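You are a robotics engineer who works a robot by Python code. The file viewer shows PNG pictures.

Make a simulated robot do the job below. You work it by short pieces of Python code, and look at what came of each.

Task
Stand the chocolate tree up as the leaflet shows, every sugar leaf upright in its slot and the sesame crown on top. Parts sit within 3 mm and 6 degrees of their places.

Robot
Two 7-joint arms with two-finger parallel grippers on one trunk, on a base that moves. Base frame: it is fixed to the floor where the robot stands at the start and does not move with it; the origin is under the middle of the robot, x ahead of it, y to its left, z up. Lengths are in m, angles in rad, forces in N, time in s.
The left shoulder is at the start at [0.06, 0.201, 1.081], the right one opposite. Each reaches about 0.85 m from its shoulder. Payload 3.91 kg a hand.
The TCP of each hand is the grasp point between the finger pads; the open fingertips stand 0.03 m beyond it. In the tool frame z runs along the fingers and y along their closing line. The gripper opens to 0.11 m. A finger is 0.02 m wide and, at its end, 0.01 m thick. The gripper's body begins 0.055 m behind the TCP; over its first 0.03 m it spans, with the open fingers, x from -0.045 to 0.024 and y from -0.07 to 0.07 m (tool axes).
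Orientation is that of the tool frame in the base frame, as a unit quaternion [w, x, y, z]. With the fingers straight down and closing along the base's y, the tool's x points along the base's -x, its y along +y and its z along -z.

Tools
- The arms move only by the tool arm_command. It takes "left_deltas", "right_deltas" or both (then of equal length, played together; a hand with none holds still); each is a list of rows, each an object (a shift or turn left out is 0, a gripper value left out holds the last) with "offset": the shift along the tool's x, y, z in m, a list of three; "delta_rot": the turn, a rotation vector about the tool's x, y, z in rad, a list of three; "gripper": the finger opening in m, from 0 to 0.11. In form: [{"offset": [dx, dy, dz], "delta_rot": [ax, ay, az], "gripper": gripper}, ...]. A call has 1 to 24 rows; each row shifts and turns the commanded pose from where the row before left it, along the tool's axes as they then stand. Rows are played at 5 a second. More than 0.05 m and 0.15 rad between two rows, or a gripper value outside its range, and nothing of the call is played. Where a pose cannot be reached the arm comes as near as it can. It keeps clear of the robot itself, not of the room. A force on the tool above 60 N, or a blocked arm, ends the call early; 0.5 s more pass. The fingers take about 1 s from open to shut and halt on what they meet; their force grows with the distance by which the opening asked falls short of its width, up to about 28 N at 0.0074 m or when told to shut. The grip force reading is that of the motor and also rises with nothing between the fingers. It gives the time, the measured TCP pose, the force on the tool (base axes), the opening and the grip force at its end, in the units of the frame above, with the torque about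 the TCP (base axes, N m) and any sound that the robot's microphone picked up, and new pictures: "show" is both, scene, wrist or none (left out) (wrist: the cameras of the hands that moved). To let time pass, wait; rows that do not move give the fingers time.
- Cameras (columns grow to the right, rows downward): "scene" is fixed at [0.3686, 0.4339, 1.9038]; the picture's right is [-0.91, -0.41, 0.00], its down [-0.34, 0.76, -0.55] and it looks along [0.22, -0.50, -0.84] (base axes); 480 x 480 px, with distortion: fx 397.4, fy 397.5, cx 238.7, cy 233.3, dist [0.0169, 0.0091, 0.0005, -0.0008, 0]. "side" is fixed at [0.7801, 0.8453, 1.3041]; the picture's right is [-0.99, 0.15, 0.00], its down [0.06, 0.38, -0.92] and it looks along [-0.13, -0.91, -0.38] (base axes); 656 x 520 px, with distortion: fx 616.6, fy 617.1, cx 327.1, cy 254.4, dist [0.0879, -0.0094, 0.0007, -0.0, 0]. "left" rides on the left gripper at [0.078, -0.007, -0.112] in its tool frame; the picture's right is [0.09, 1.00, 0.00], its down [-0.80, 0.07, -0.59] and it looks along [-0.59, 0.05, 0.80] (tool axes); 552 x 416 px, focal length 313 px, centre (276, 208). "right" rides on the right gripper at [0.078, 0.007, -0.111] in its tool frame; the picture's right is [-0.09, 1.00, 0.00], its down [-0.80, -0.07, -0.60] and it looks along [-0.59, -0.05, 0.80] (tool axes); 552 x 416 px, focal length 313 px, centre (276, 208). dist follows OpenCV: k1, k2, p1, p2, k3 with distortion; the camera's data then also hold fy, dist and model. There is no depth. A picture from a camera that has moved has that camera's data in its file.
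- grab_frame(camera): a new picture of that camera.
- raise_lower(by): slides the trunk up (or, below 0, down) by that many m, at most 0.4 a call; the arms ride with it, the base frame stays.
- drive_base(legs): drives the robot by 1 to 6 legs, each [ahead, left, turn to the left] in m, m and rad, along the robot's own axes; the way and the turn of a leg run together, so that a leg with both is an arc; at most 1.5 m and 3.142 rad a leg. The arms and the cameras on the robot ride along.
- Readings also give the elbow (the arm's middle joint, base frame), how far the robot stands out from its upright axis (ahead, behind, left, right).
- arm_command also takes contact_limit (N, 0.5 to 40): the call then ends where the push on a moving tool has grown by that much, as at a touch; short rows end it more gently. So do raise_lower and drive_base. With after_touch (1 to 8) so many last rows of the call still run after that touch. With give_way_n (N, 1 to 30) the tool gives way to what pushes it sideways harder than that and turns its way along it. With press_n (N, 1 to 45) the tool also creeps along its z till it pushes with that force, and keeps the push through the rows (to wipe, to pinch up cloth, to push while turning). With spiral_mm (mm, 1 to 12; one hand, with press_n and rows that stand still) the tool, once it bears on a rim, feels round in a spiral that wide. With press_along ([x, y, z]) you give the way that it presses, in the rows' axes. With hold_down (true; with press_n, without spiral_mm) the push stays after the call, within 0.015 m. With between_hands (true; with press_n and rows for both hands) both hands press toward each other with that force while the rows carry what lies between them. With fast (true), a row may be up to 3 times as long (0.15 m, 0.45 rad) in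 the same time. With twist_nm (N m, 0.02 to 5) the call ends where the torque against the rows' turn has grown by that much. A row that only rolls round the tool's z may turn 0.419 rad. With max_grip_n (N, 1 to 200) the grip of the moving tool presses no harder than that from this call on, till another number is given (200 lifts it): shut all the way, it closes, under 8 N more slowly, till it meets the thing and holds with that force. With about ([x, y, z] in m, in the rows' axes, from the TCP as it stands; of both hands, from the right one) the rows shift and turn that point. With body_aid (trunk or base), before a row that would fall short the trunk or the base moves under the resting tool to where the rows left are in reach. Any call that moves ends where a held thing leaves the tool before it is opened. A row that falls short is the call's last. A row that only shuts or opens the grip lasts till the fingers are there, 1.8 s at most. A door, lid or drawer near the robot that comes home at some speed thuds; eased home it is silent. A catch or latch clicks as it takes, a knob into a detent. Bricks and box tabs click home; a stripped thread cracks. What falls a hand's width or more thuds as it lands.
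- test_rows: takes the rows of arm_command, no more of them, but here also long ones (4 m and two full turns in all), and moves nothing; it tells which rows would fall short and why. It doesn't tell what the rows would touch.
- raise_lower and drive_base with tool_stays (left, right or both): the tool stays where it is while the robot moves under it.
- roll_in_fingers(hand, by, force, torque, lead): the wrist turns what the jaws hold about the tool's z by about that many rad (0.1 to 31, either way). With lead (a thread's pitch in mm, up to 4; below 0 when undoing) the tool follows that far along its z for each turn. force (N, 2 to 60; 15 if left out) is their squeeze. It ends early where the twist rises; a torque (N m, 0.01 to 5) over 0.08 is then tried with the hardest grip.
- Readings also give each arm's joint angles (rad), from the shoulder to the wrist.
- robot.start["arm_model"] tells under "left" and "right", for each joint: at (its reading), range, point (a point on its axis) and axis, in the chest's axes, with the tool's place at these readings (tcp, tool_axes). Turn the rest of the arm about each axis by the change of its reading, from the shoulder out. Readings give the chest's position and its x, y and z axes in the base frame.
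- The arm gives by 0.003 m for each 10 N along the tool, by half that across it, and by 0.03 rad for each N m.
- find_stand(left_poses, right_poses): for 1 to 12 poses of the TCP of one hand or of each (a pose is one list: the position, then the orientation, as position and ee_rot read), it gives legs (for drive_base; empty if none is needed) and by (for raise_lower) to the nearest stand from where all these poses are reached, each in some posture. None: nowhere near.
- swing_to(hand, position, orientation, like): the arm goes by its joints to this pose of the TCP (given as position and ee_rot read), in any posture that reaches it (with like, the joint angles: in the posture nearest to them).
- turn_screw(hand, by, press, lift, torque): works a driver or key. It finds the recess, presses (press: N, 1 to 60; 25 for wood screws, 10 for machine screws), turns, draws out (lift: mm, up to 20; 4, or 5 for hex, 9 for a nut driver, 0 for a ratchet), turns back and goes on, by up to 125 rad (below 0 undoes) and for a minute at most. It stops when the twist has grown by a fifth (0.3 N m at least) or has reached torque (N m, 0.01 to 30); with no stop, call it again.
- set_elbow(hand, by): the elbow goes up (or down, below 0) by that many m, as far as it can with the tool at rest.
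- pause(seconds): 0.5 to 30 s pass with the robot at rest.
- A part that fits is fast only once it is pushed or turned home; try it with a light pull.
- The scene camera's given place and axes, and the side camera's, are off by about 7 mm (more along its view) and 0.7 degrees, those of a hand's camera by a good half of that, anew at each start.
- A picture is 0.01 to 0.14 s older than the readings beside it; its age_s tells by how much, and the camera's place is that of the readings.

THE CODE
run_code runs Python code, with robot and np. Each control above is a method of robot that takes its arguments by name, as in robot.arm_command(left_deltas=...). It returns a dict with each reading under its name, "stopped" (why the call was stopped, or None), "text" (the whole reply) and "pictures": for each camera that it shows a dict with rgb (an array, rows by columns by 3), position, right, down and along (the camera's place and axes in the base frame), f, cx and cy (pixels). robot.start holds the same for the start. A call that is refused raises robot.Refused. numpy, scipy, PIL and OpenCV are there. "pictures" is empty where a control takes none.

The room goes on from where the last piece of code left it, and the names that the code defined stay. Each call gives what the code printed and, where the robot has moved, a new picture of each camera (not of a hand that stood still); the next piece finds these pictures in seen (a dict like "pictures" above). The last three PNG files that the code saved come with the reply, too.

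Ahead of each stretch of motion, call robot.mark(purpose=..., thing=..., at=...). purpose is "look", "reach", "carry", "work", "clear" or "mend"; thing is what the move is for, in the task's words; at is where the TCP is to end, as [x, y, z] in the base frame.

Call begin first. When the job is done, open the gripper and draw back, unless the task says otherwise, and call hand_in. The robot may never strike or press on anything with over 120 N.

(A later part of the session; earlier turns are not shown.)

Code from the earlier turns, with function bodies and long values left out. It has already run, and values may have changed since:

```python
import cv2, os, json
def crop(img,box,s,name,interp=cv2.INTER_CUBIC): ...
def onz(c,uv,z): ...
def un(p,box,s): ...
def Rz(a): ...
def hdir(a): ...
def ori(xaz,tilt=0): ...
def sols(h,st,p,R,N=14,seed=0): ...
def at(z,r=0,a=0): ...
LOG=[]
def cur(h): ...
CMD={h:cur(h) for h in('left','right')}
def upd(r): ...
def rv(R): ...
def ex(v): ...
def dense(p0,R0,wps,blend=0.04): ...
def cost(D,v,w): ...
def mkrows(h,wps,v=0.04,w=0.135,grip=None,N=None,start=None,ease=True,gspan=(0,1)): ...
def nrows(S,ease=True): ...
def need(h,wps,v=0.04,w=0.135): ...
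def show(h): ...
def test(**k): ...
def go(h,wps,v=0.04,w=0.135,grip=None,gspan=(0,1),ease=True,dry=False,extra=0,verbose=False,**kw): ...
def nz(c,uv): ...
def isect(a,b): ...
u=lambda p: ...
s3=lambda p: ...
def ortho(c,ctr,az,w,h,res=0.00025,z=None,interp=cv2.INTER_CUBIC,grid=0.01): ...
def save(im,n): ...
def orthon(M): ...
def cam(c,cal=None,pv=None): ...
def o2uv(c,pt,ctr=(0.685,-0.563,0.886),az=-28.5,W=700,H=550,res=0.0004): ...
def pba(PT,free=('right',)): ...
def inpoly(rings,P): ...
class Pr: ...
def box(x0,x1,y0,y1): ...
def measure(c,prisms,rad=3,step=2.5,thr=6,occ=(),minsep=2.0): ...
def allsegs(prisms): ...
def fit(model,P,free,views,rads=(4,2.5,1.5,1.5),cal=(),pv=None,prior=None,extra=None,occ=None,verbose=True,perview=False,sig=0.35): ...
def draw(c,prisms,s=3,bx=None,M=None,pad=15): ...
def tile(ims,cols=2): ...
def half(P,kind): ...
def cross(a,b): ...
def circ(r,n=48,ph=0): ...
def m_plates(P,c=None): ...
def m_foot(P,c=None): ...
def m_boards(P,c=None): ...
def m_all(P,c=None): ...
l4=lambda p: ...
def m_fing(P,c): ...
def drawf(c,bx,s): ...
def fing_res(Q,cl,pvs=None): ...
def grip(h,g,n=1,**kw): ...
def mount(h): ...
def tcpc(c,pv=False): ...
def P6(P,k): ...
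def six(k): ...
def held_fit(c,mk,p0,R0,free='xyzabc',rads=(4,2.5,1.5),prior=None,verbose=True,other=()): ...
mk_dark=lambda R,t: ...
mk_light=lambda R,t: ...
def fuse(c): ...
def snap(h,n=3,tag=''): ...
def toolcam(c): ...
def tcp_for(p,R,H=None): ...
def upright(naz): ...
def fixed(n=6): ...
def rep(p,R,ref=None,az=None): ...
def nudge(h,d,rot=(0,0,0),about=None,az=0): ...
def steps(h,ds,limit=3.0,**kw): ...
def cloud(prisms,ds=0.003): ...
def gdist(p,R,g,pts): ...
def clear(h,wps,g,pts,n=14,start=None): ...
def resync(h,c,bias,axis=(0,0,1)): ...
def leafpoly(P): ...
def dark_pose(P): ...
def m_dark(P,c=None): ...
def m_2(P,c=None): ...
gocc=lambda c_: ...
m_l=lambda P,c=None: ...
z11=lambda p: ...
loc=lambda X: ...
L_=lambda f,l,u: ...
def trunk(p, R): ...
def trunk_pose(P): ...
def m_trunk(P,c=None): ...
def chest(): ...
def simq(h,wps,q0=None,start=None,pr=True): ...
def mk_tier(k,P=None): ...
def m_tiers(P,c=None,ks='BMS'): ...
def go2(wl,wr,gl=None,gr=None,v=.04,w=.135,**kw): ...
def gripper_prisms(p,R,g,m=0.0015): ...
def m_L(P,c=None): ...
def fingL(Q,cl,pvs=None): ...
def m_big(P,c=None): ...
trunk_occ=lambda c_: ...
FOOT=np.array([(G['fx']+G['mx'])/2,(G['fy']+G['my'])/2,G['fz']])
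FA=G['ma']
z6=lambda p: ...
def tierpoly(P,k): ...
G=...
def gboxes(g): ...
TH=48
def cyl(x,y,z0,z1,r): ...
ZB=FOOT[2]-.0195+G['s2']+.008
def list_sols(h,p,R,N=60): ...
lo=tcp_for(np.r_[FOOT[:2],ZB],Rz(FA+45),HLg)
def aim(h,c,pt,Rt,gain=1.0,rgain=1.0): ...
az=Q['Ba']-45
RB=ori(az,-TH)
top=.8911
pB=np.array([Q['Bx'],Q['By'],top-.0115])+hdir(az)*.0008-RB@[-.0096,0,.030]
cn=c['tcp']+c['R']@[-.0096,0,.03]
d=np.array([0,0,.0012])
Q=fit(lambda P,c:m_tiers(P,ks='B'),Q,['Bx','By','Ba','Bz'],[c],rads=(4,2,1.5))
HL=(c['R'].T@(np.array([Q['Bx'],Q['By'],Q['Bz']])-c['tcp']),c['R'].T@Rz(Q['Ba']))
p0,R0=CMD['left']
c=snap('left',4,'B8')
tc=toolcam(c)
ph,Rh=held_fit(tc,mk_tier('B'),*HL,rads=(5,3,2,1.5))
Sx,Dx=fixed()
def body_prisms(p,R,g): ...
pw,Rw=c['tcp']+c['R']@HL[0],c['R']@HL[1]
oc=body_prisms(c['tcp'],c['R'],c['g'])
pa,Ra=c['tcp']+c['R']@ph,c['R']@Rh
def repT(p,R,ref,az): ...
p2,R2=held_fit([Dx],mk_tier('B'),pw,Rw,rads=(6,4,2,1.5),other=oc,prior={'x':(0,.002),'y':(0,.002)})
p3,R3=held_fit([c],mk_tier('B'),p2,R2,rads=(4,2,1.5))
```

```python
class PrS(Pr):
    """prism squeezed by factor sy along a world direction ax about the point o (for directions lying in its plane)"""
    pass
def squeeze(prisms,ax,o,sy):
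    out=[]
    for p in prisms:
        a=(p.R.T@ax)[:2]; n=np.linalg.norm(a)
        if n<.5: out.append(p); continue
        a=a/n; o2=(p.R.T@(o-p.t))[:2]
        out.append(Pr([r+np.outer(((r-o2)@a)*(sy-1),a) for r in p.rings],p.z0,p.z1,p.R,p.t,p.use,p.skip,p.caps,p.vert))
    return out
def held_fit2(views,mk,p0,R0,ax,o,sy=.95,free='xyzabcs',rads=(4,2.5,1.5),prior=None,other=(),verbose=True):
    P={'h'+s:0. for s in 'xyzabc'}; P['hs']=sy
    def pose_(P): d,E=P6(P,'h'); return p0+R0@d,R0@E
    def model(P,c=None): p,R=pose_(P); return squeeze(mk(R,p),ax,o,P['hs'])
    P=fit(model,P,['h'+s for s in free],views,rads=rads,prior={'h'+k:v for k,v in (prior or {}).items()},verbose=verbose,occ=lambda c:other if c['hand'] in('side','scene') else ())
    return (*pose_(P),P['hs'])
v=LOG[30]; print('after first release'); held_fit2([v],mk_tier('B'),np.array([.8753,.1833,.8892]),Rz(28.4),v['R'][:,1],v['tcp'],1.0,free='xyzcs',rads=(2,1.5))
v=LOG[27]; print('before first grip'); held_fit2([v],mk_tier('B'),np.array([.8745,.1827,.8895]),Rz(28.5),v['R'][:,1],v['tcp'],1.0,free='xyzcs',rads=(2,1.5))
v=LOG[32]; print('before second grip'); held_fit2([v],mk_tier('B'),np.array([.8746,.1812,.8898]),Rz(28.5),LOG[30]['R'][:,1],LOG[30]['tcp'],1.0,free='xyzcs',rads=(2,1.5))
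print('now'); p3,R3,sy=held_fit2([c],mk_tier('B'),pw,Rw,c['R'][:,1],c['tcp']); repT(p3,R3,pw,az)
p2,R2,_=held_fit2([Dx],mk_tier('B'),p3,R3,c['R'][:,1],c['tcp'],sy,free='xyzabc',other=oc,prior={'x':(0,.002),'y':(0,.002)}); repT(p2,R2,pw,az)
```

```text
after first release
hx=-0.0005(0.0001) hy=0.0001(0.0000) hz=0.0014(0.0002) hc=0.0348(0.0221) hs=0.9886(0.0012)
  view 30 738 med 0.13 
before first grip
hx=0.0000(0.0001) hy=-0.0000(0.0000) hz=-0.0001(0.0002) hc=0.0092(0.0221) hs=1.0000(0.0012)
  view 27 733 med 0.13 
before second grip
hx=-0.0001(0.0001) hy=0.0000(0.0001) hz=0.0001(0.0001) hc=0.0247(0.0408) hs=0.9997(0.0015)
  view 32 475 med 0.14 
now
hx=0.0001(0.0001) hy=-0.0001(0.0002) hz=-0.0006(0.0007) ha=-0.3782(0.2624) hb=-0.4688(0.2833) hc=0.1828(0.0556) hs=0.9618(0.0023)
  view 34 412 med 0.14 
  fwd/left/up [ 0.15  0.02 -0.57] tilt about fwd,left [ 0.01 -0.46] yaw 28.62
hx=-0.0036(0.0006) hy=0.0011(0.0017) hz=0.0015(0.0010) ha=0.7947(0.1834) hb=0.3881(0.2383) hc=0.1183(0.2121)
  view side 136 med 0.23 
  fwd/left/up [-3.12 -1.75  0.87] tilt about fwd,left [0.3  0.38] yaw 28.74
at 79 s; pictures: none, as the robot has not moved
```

```python
HL=(c['R'].T@(p3-c['tcp']+[0,0,.0003]),c['R'].T@ex(np.radians(Rz(az)@[0,.25,0]))@R3); SY=sy
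tp_,tR=trunk_pose(G); TTOP=tp_+tR@[0,0,G['L']]; print(TTOP)
p0,R0=CMD['left']
hi=tcp_for(TTOP+[0,0,.0195],Rz(FA+45),HL)
wl=[(p0+[-.03,-.02,.13],R0,.06),(hi[0]+[.06,.11,.02],hi[1],.06),(hi[0]+[0,0,.012],hi[1],.012),hi]
D=dense(p0,R0,wl); print([(round(np.linalg.norm((p+R@HL[0]-FOOT)[:2]),3),round((p+R@HL[0])[2],3)) for p,R,_ in D[::15]])
q=simq('left',wl); simq('left',[(hi[0]-[0,0,.168],hi[1])],q,hi)
go('left',wl,v=.032,dry=True)
```

```text
[ 0.6096 -0.2376  1.0896]
[(np.float64(0.496), np.float64(0.91)), (np.float64(0.488), np.float64(0.942)), (np.float64(0.48), np.float64(0.975)), (np.float64(0.47), np.float64(1.005)), (np.float64(0.453), np.float64(1.029)), (np.float64(0.379), np.float64(1.062)), (np.float64(0.295), np.float64(1.084)), (np.float64(0.21), np.float64(1.107)), (np.float64(0.126), np.float64(1.124)), (np.float64(0.095), np.float64(1.126)), (np.float64(0.063), np.float64(1.125)), (np.float64(0.032), np.float64(1.123)), (np.float64(0.004), np.float64(1.12)), (np.float64(0.001), np.float64(1.118)), (np.float64(0.001), np.float64(1.115)), (np.float64(0.001), np.float64(1.112)), (np.float64(0.001), np.float64(1.109))]
 elbow t [ 0.18  0.17  0.16  0.15  0.14  0.13  0.09  0.05  0.02 -0.   -0.02 -0.03 -0.04 -0.05 -0.07 -0.08 -0.08 -0.08 -0.08 -0.07 -0.07] 
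 z [1.18 1.2  1.22 1.24 1.26 1.28 1.32 1.36 1.39 1.41 1.42 1.42 1.42 1.42 1.42 1.42 1.42 1.42 1.42 1.42 1.42] 
 end q [-1.58  0.54 -1.38  2.06 -1.99 -0.49 -1.26] min margin 0.59 err 0.0001
 elbow t [-0.07 -0.05 -0.04 -0.07 -0.1  -0.12] 
 z [1.42 1.42 1.42 1.4  1.38 1.36] 
 end q [-1.13  0.93 -1.    2.24 -0.85 -0.71 -2.32] min margin 0.41 err 0.0003
21 rows
every row is in reach
at 79 s; pictures: scene, side
```

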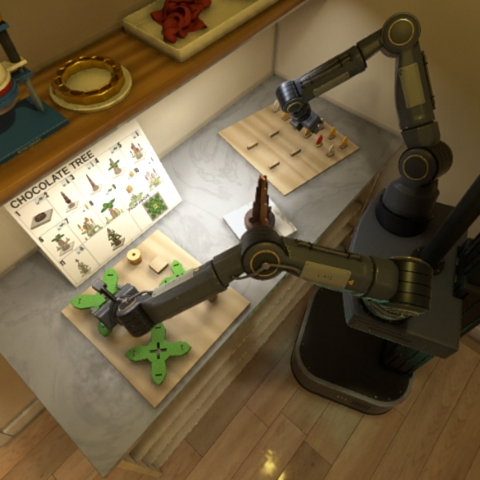

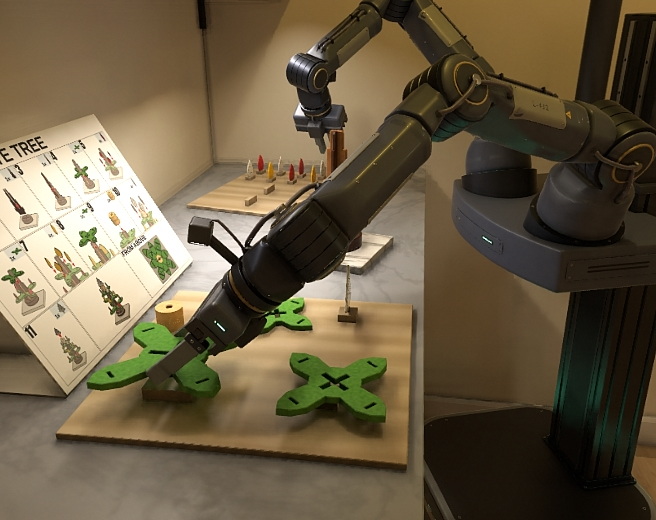

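```python
go('left',wl,v=.032); c=snap('left',4,'B9'); Sx,Dx=fixed()
pw,Rw=c['tcp']+c['R']@HL[0],c['R']@HL[1]
p3,R3,sy=held_fit2([c],mk_tier('B'),pw,Rw,c['R'][:,1],c['tcp'],SY,rads=(3,2,1.5)); repT(pw,Rw,TTOP,FA); repT(p3,R3,TTOP,FA)
tierp=squeeze(mk_tier('B')(R3,p3),c['R'][:,1],c['tcp'],sy)
save(tile([draw(c,tierp+m_trunk(G)[:2],6,bx=(215,115,350,255)),cv2.resize(c['rgb'][115:255,215:350],None,fx=6,fy=6,interpolation=cv2.INTER_CUBIC)]),'a.png')
save(draw(Dx,tierp+m_trunk(G),5,bx=(260,80,420,200)),'b.png')
```

```text
left t 84.4 p [ 0.5978 -0.2297  1.1285] err mm [ 1.1 -0.8  1.3] deg [0.28 0.03 0.15] F [0.1, -0.3, -1.9] M [0.06, 0.04, 0.0] g 0.0762 28.0 q [-1.58  0.52 -1.38  2.05 -2.04 -0.48 -1.23] el [0.1949, -0.133, 1.4168] stop None
snap 35 left B9 cam in tool [  77.94   -7.23 -110.54]
   fused - cmd [ 1.57 -0.74  1.27] [0.27 0.02 0.21]
hx=0.0004(0.0001) hy=-0.0003(0.0002) hz=-0.0017(0.0008) ha=-0.4438(0.3149) hb=-0.3968(0.3512) hc=-0.1774(0.0736) hs=0.9695(0.0025)
  view 35 393 med 0.24 
  fwd/left/up [ 1.67  0.37 20.72] tilt about fwd,left [0.22 0.17] yaw 11.95
  fwd/left/up [ 2.18  0.42 19.06] tilt about fwd,left [ 0.18 -0.43] yaw 11.77
at 84 s; pictures: scene, left, side, a.png, b.png
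```

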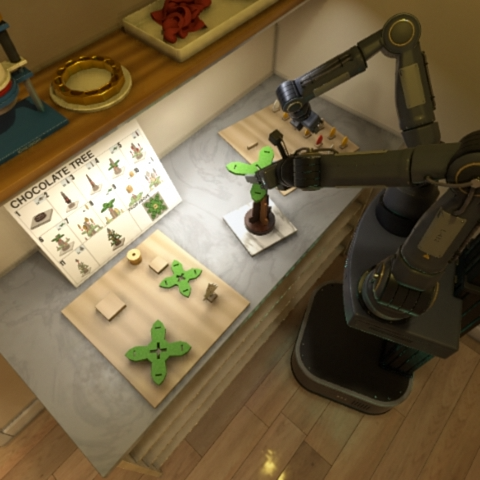

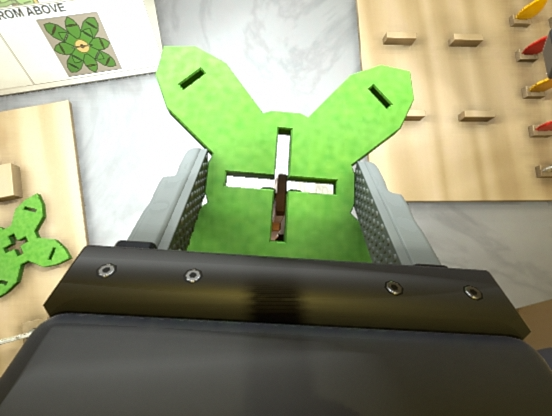

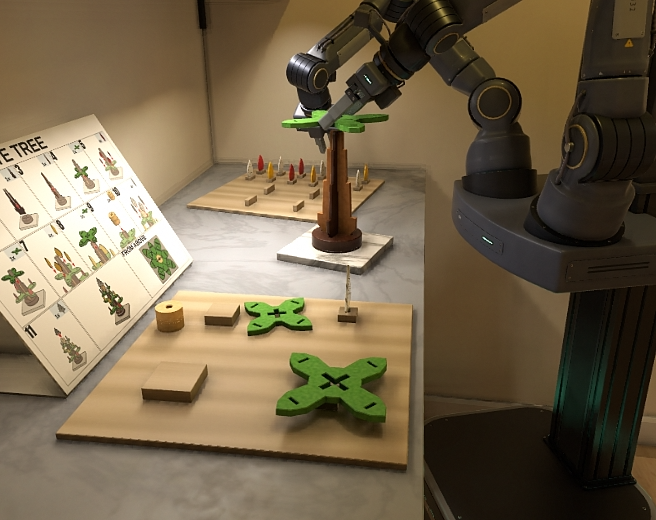

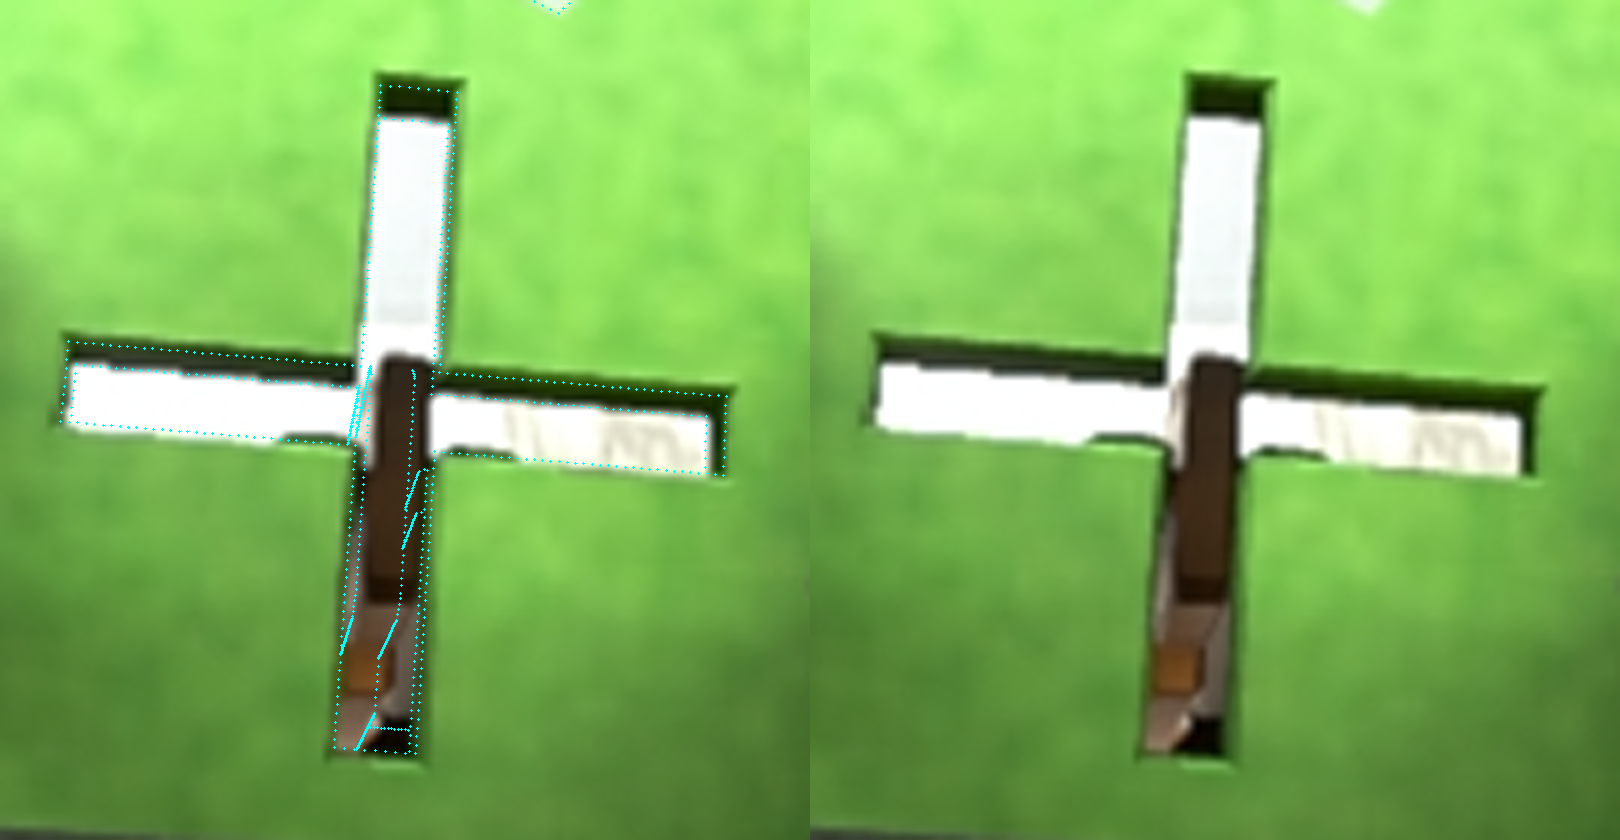

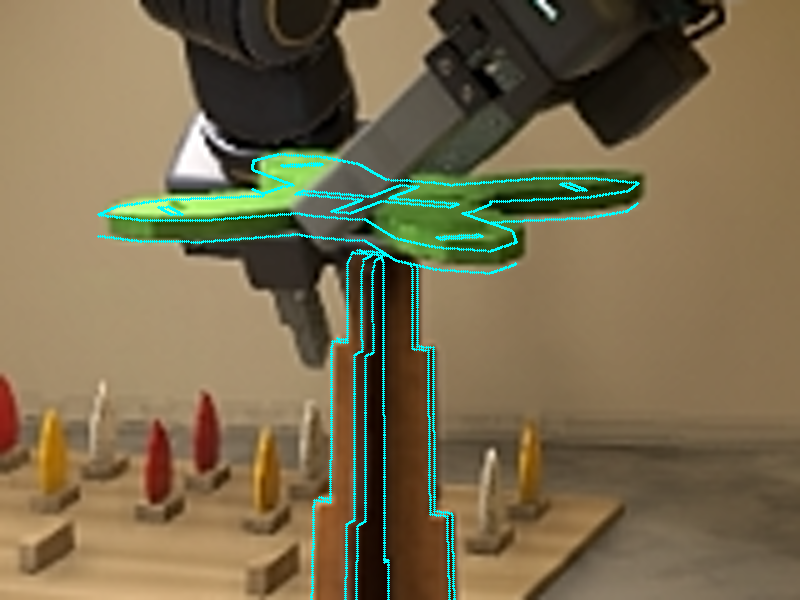

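```python
cc=cam(c); z6=lambda p:un(p,(215,115),6)
loc=lambda X:np.round((X-TTOP)@Rz(FA)*1e3,2)
for z in (1.0885,1.0865):
    print(z,[loc(onz(cc,z6(p),z))[0] for p in ((407,355),(391,602),(378,420),(429,420),(367,560),(419,560),(320,437),(475,452))])
print('hole',loc(pw),loc(p3))
for z in (pw[2],):
    print([loc(onz(cc,z6(p),z))[0] for p in ((420,86),(377,757),(66,382),(728,433))])
p2,R2,s2=held_fit2([Dx],mk_tier('B'),pw,Rw,c['R'][:,1],c['tcp'],sy,free='xyzab',other=body_prisms(c['tcp'],c['R'],c['g']),prior={'x':(0,.002),'y':(0,.002)}); repT(p2,R2,TTOP,FA)
G2=fit(m_trunk,G,['Tx','Tz','Tb'],[Dx],rads=(2,1.5),occ=lambda c_:tierp); tp2,tR2=trunk_pose(G2); print(loc(tp2+tR2@[0,0,G['L']]))
```

```text
1.0885 [array([13.29, -1.35, -1.09]), array([-11.51,  -1.38,  -1.09]), array([ 6.44,  1.07, -1.09]), array([ 6.86, -3.93, -1.09]), array([-7.58,  1.21, -1.09]), array([-7.18, -3.82, -1.09]), array([ 4.26,  6.62, -1.09]), array([ 4.  , -8.65, -1.09])]
1.0865 [array([13.91, -1.47, -3.09]), array([-11.17,  -1.5 ,  -3.09]), array([ 6.98,  0.98, -3.09]), array([ 7.4 , -4.09, -3.09]), array([-7.2 ,  1.11, -3.09]), array([-6.8 , -3.97, -3.09]), array([ 4.77,  6.58, -3.09]), array([ 4.52, -8.85, -3.09])]
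hole [ 1.67  0.37 20.72] [ 2.18  0.42 19.06]
[array([31.54,  0.41, 20.72]), array([-28.33,   0.28,  20.72]), array([ 1.67, 28.98, 20.72]), array([  1.93, -28.36,  20.72])]
hx=-0.0017(0.0010) hy=0.0008(0.0019) hz=0.0006(0.0004) ha=-0.1951(0.2448) hb=0.2833(0.2118)
  view side 101 med 0.4 
  fwd/left/up [-0.08 -0.25 21.33] tilt about fwd,left [-0.12  0.23] yaw 11.95
Tx=-0.0011(0.0005) Tz=-0.0187(0.0016) Tb=0.0884(0.2045)
  view side 296 med 0.18 
[-1.04 -0.    0.83]
at 84 s; pictures: none, as the robot has not moved
```

```python
def steps2(h,ds,rot=None,about=None,limit=3.0,**kw):
    """world steps in mm; rot (deg, world) is spread over the first two rows"""
    p,R=CMD[h]; rows=[]
    for k,d in enumerate(ds):
        pn=p+np.array(d,float)*1e-3; Rn=R
        if rot is not None and k<2:
            E=ex(np.radians(rot)/2); o=p if about is None else about; pn=pn+(o+E@(p-o)-p); Rn=E@R
        rows.append({'offset':(R.T@(pn-p)).tolist(),'delta_rot':rv(R.T@Rn).tolist()}); p,R=pn,Rn
    if limit: kw['contact_limit']=limit
    r=upd(robot.arm_command(**{h+'_deltas':rows},**kw)); CMD[h]=(p,R); show(h)
    if r['stopped'] or 'sound' in r['text']: print('\n'.join(l for l in r['text'].split('\n') if not l.startswith(('left_','right_','chest','stands','robot x','trunk','left j','right j','time'))))
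    return r
F_=lambda f,l,u:(Rz(FA)@np.array([f,l,u],float))
r=steps2('left',[F_(-.3,-.85,-3)]*2+[F_(0,0,-2)]*8+[F_(0,0,-4)]*2,rot=Rz(FA)@[-.15,0,-.2],about=pw,limit=2.5)
c=snap('left',4,'B10'); pw,Rw=c['tcp']+c['R']@HL[0],c['R']@HL[1]; repT(pw,Rw,TTOP,FA)
crop(c['rgb'],(215,115,350,255),6,'a.png')
```

```text
left t 87.3 p [ 0.5953 -0.2303  1.0973] err mm [-0.1 -0.4  0.1] deg [-0.07 -0.28 -0.24] F [0.4, -0.2, -1.7] M [0.0, 0.05, 0.01] g 0.0762 27.7 q [-1.46  0.49 -1.23  2.11 -1.86 -0.4  -1.44] el [0.2143, -0.1229, 1.4158] stop None
snap 36 left B10 cam in tool [  79.14   -9.53 -111.11]
   fused - cmd [1.11 0.5  0.68] [-0.08 -0.22 -0.14]
  fwd/left/up [ 0.12 -0.69 -9.76] tilt about fwd,left [-0.1  -0.23] yaw 11.4
at 87 s; pictures: scene, left, side, a.png
```

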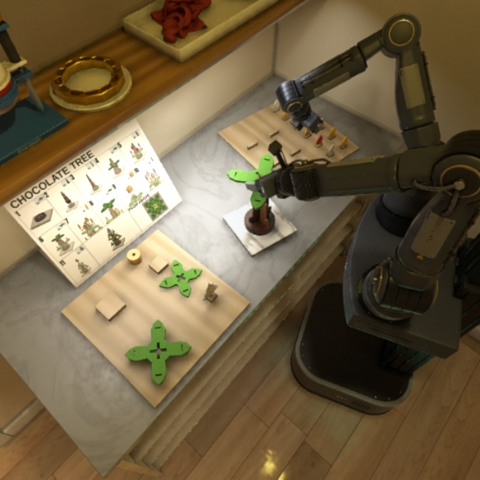

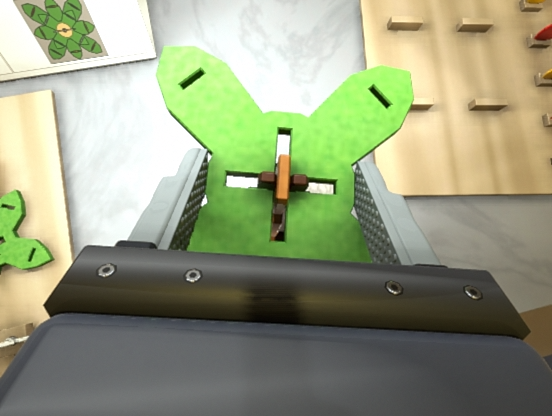

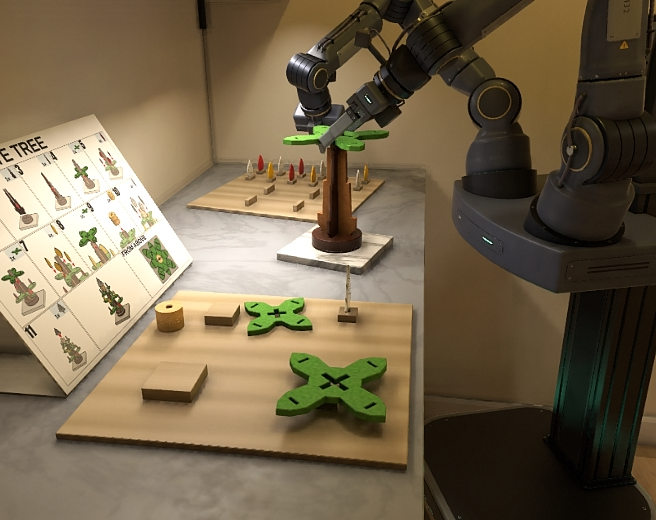

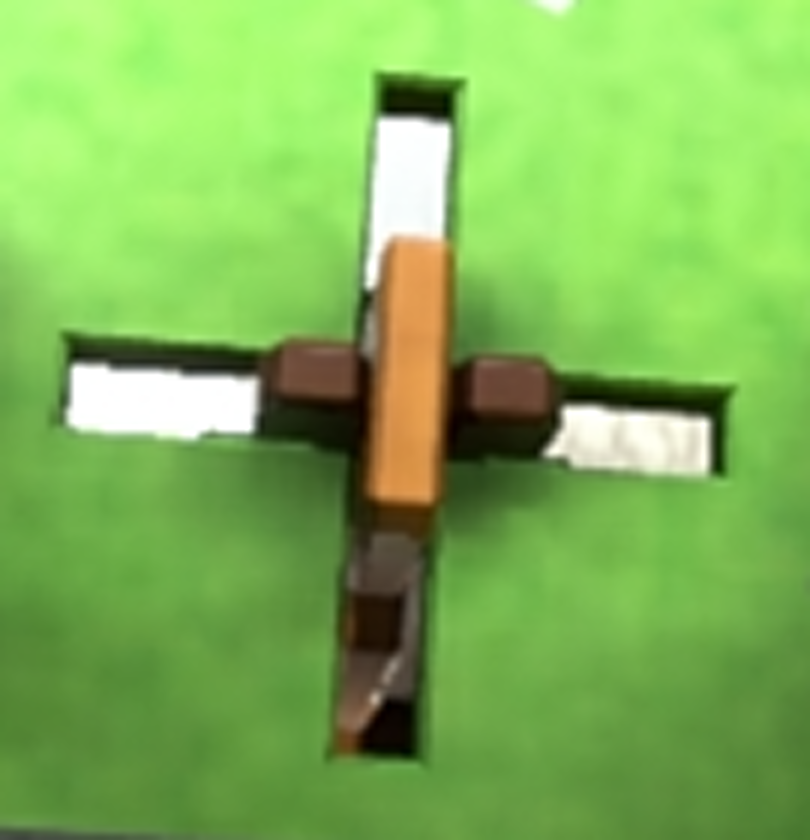

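```python
r=steps2('left',[F_(.2,0,-10)]*2+[F_(0,0,-12)]*4+[F_(0,0,-4)]*4+[F_(0,0,-10)]*4+[F_(0,0,-2)]*3+[F_(0,0,-1.2)]*5,rot=[0,0,.2],about=pw,limit=3.5)
c=snap('left',4,'B11'); Sx,Dx=fixed(); pw,Rw=c['tcp']+c['R']@HL[0],c['R']@HL[1]; repT(pw,Rw,np.r_[TTOP[:2],ZB],FA)
crop(Dx['rgb'],(270,120,410,270),7,'a.png')
```

```text
left t 93.1 p [ 0.5956 -0.2299  0.9793] err mm [-0.1  0.3 18.1] deg [0.16 0.02 0.16] F [-0.1, 0.0, -3.6] M [0.01, 0.06, 0.02] g 0.0762 27.2 q [-1.15  0.82 -1.    2.24 -0.93 -0.62 -2.29] el [0.3028, -0.2025, 1.3781] stop stopped in row 15 (left hand): the force on the tool changed by as much as was asked; the commanded pose now lies on the row's line, as far along as the tool got
stopped in row 15 (left hand): the force on the tool changed by as much as was asked; the commanded pose now lies on the row's line, as far along as the tool got
snap 37 left B11 cam in tool [  78.87   -6.71 -110.07]
   fused - cmd [ 0.69 -0.15 18.25] [0.15 0.03 0.25]
  fwd/left/up [ 0.42 -1.35 20.19] tilt about fwd,left [-0.04  0.11] yaw 11.98
at 93 s; pictures: scene, left, side, a.png
```

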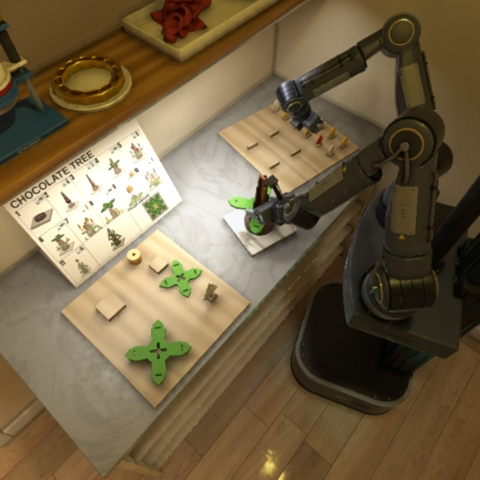

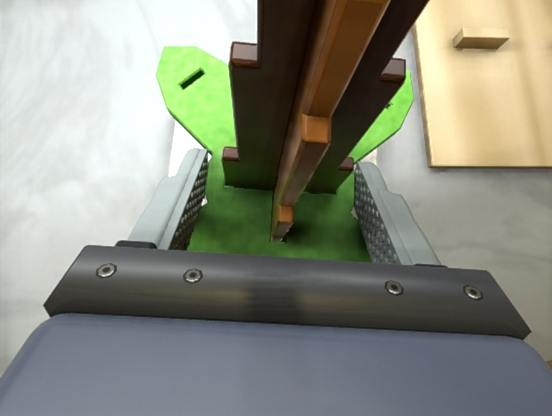

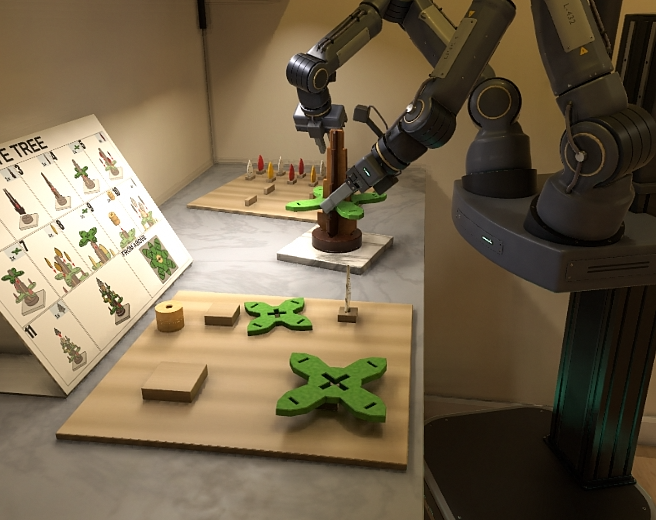

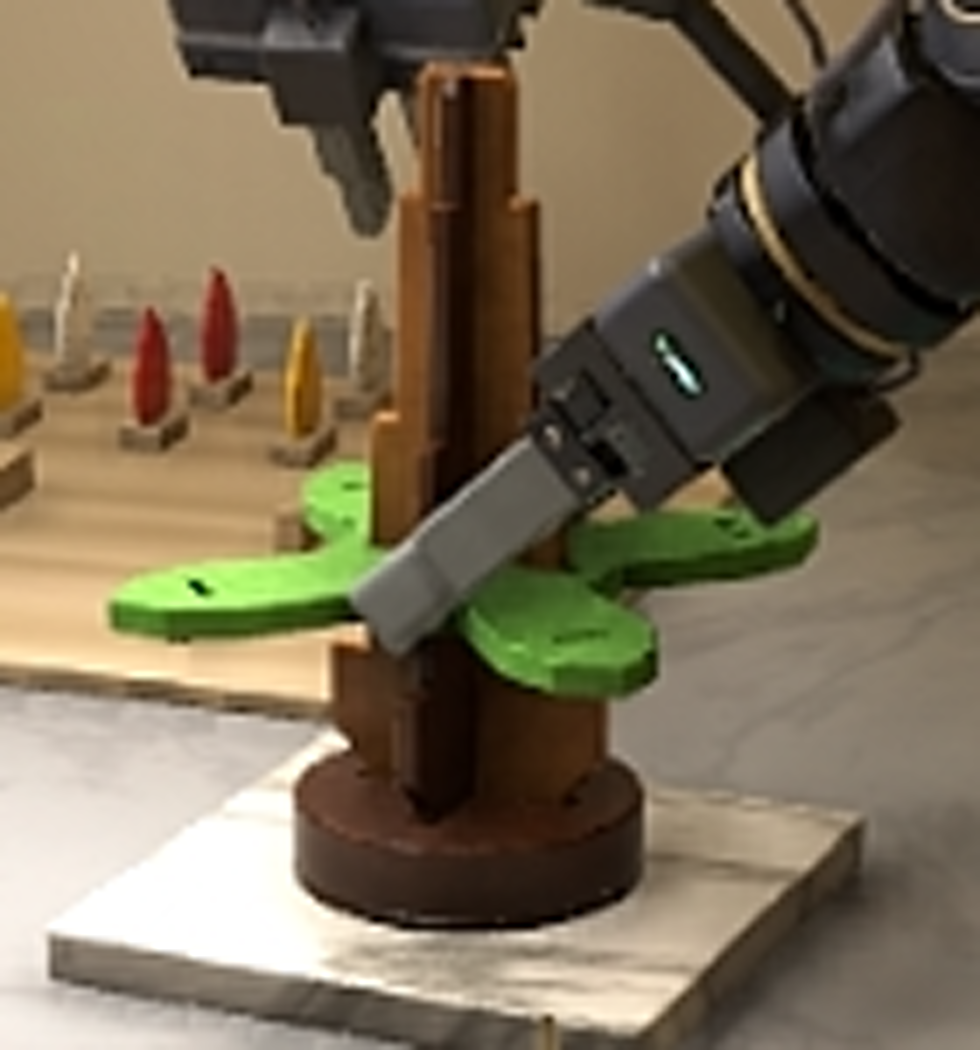

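```python
resync('left',c,np.array([0,0,.0005]))
r=grip('left',0.0,n=4,max_grip_n=10); print(r['left_mean force'])
c=snap('left',4,'B12'); pw,Rw=c['tcp']+c['R']@HL[0],c['R']@HL[1]; repT(pw,Rw,np.r_[TTOP[:2],ZB],FA)
save(tile([cv2.resize(v['rgb'][130:255,200:380],None,fx=6,fy=6,interpolation=cv2.INTER_CUBIC) for v in (LOG[-2],c)],1),'a.png')
```

```text
left t 94.2 p [ 0.5953 -0.2309  0.9794] err mm [-0.4 -0.7  0.5] deg [-0.16  0.01  0.29] F [0.2, -0.1, -1.4] M [0.06, -0.02, 0.01] g 0.0774 11.9 q [-1.15  0.82 -1.    2.24 -0.93 -0.62 -2.29] el [0.3028, -0.2025, 1.3781] stop None
[0.27, -0.19, -2.28]
snap 38 left B12 cam in tool [  78.     -7.69 -110.48]
   fused - cmd [ 0.41 -0.49  0.43] [-0.15 -0.06  0.28]
  fwd/left/up [ 0.45 -1.84 20.19] tilt about fwd,left [-0.25 -0.13] yaw 12.01
at 94 s; pictures: scene, side, a.png
```

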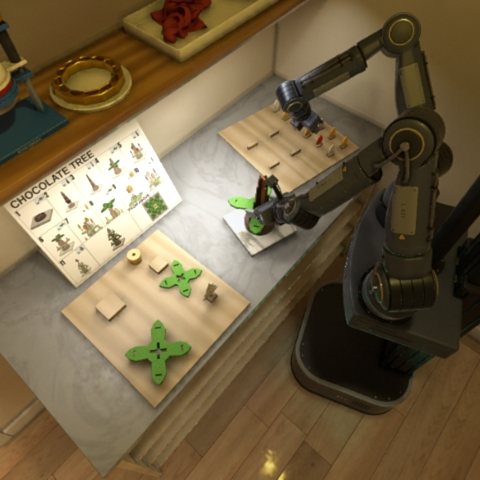

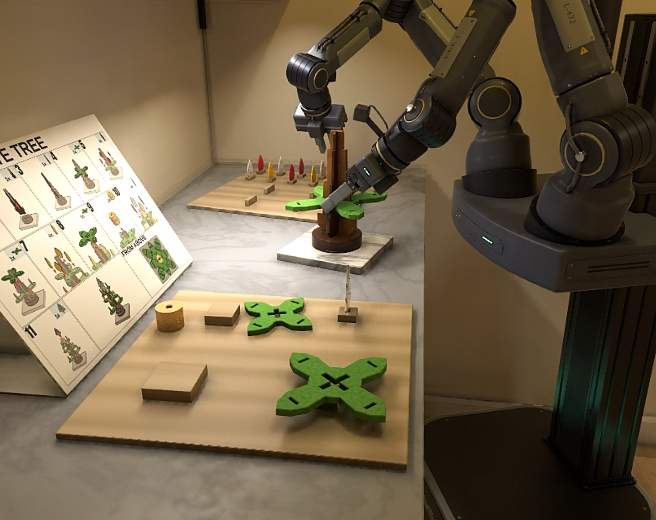

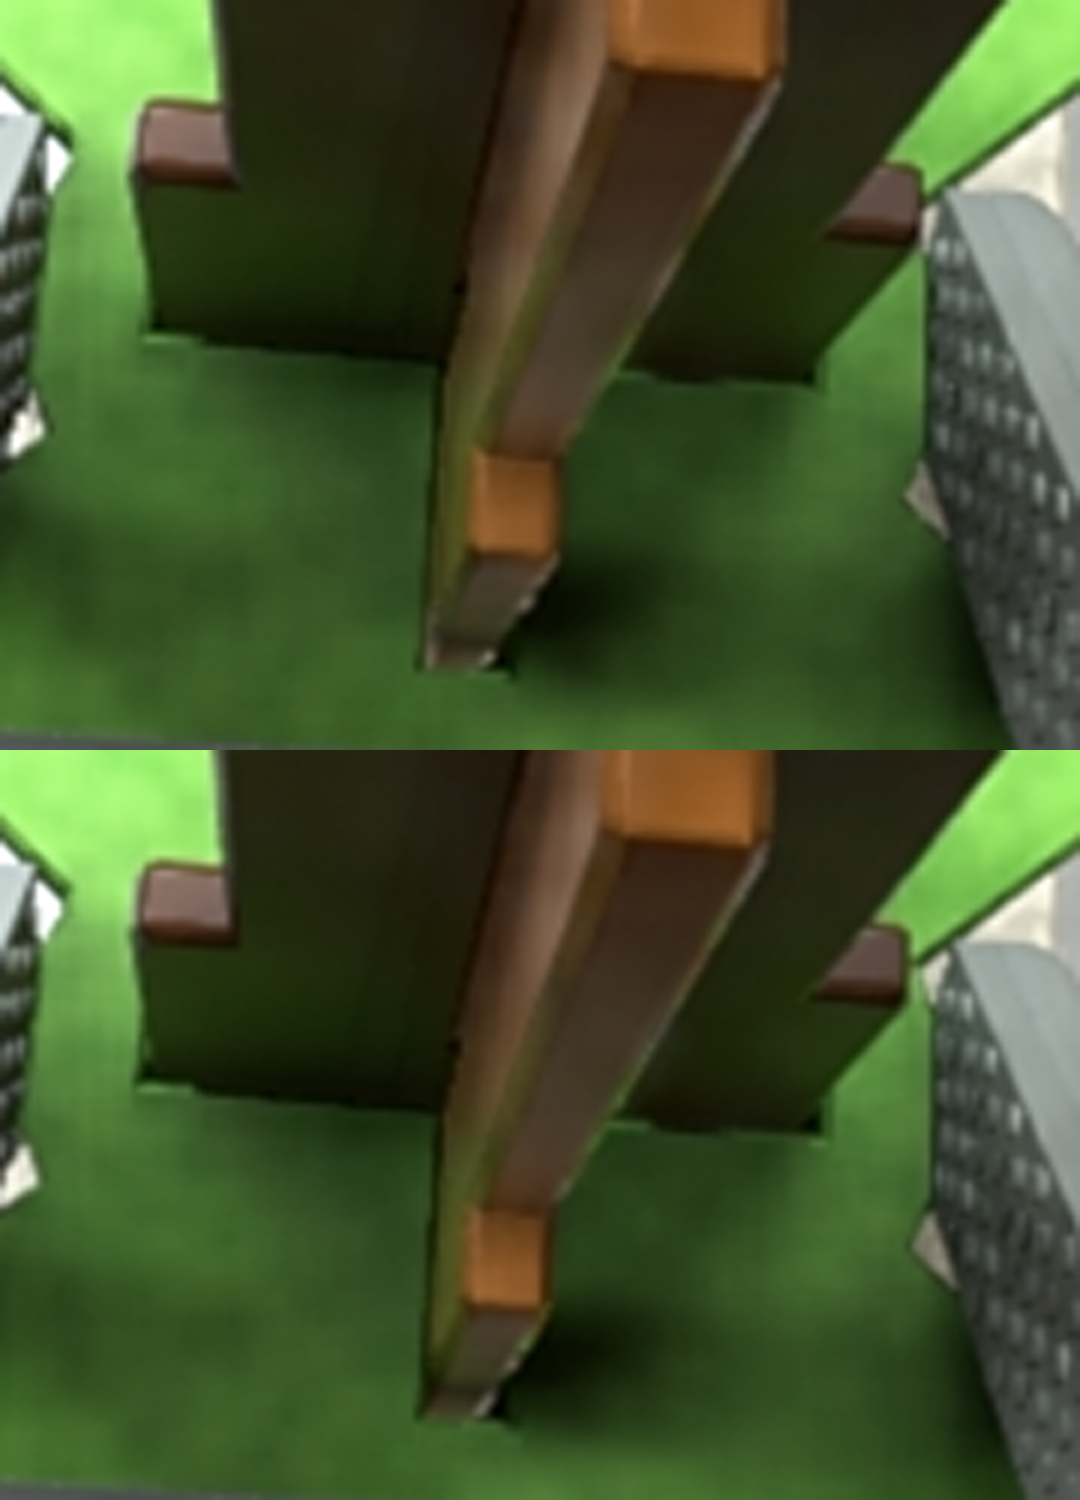

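```python
r=grip('left',0.0,n=3,max_grip_n=5); print(r['left_mean force'])
r=steps2('left',[F_(0.1,0,-2.5)]*5+[F_(0,0,-1.2)]*5,limit=3.0)
c=snap('left',4,'B13'); Sx,Dx=fixed(); pw,Rw=c['tcp']+c['R']@HL[0],c['R']@HL[1]; repT(pw,Rw,np.r_[TTOP[:2],ZB],FA)
crop(Dx['rgb'],(270,120,410,270),7,'a.png')
```

```text
left t 94.8 p [ 0.5956 -0.2304  0.9794] err mm [-0.1 -0.2  0.5] deg [-0.06 -0.02  0.33] F [0.4, 0.6, -1.8] M [0.0, 0.02, -0.01] g 0.0786 6.5 q [-1.14  0.82 -1.    2.24 -0.94 -0.62 -2.29] el [0.3037, -0.2006, 1.3776] stop None
[0.41, -0.27, -1.74]
left t 97.4 p [ 0.5955 -0.231   0.9626] err mm [-0.6 -0.6  2.2] deg [-0.02  0.18  0.06] F [1.0, 0.0, -0.7] M [0.04, 0.0, -0.01] g 0.0787 6.3 q [-1.12  0.89 -0.98  2.24 -0.87 -0.68 -2.33] el [0.3163, -0.2166, 1.3679] stop stopped in row 10 (left hand): the force on the tool changed by as much as was asked; the commanded pose now lies on the row's line, as far along as the tool got
stopped in row 10 (left hand): the force on the tool changed by as much as was asked; the commanded pose now lies on the row's line, as far along as the tool got
snap 39 left B13 cam in tool [  79.41   -7.59 -110.39]
   fused - cmd [ 0.53 -0.68  2.62] [-0.04  0.16  0.12]
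  fwd/left/up [ 1.09 -1.98  3.81] tilt about fwd,left [-0.27  0.11] yaw 11.86
at 97 s; pictures: scene, left, side, a.png
```

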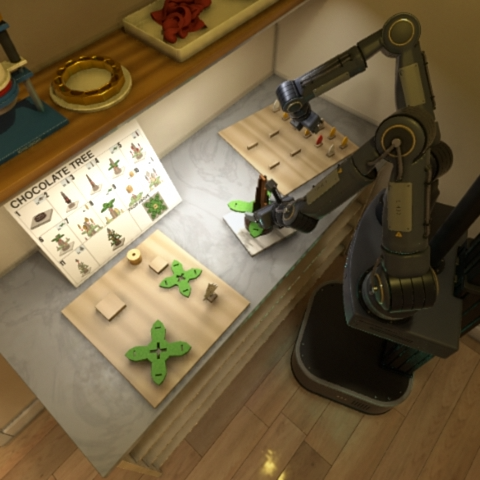

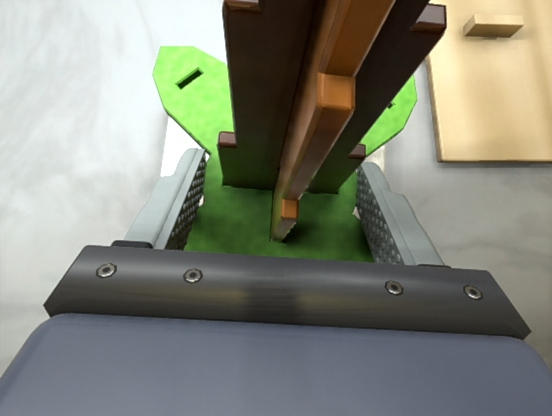

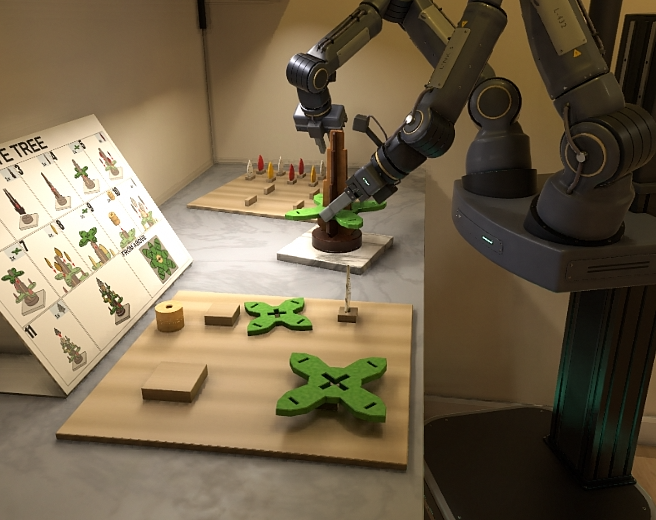

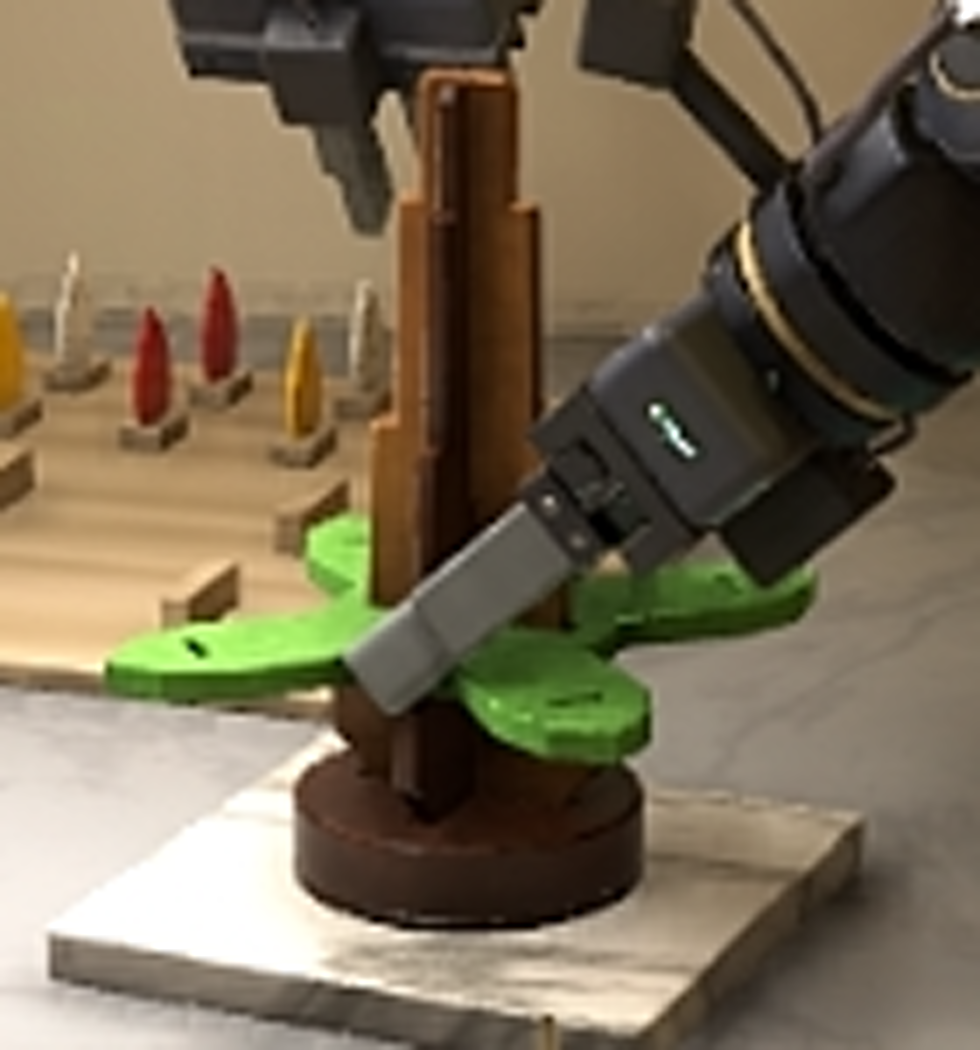

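```python
resync('left',c,np.array([0,0,.0005]))
p0,R0=CMD['left']; back=p0-.06*R0[:,2]+[0,0,.025]
robot.mark(purpose='clear',thing='large tier',at=back.tolist())
go('left',[(back,R0)],dry=True)
grip('left',.096)
go('left',[(back,R0)],v=.025); c=snap('left',4,'B14'); Sx,Dx=fixed()
G.update(bx_=0)
def tier_pose(P,k):
    d,E=P6(P,'t'+k); return np.r_[P['fx'],P['fy'],0]+Rz(P['ma'])@d, Rz(P['ma'])@E@Rz(0 if k=='M' else 45)
for k,z in (('B',ZB-.0005),('M',ZB-.0005+G['s3']-G['s2']),('S',ZB-.0005+G['s4']-G['s2'])): G.update({'t'+k+s:0. for s in 'xyabc'}); G['t'+k+'z']=z
def m_tree(P,c=None,ks='B'):
    out=m_trunk(P)
    for k in ks: p,R=tier_pose(P,k); out+=mk_tier(k,P)(R,p)
    return out
G1=fit(m_tree,G,six('tB')+['Ta','Tb','Tx','Ty'],[c,Dx,Sx],rads=(4,2.5,1.5),pv=(.0008,.0008),occ=lambda v:body_prisms(c['tcp'],c['R'],c['g']) if v is not c else (),prior={'Tx':(0,.0007),'Ty':(0,.0007)})
save(tile([draw(c,m_tree(G1),800),draw(Dx,m_tree(G1),5.3,bx=(270,115,400,265))]),'a.png')
```

```text
4 rows
every row is in reach
left t 98.4 p [ 0.5972 -0.2304  0.9632] err mm [1.1 0.  0.7] deg [0.15 0.18 0.28] F [-0.5, 0.4, 0.4] M [-0.03, 0.02, -0.01] g 0.0953 0.1 q [-1.12  0.88 -0.98  2.24 -0.87 -0.67 -2.33] el [0.3163, -0.2166, 1.3679] stop None
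left t 99.8 p [ 0.5584 -0.2062  1.0285] err mm [-0.7 -0.1  0.5] deg [-0.04  0.08  0.07] F [0.0, 0.1, -0.7] M [0.0, -0.02, 0.0] g 0.0953 0.1 q [-1.28  0.5  -1.1   2.34 -1.17 -0.41 -2.21] el [0.2426, -0.1159, 1.419] stop None
snap 40 left B14 cam in tool [  78.91   -8.28 -109.83]
   fused - cmd [0.54 0.22 0.52] [-0.    0.12  0.14]
tBx=-0.0000(0.0003) tBy=-0.0004(0.0002) tBz=0.9407(0.0002) tBa=0.1172(0.1462) tBb=0.0137(0.1388) tBc=0.2023(0.0732) Ta=0.1704(0.0748) Tb=0.0171(0.1449) Tx=-0.0002(0.0004) Ty=-0.0000(0.0002)
  view 40 725 med 0.3 (array([-1.13,  0.58, -0.01]), array([ 0.006, -0.022,  0.011]))
  view side 389 med 0.29 (array([ 0.,  0., -0.]), array([ 0., -0.,  0.]))
  view scene 105 med 0.31 (array([ 0., -0.,  0.]), array([-0., -0., -0.]))
at 100 s; pictures: scene, left, side, a.png
```

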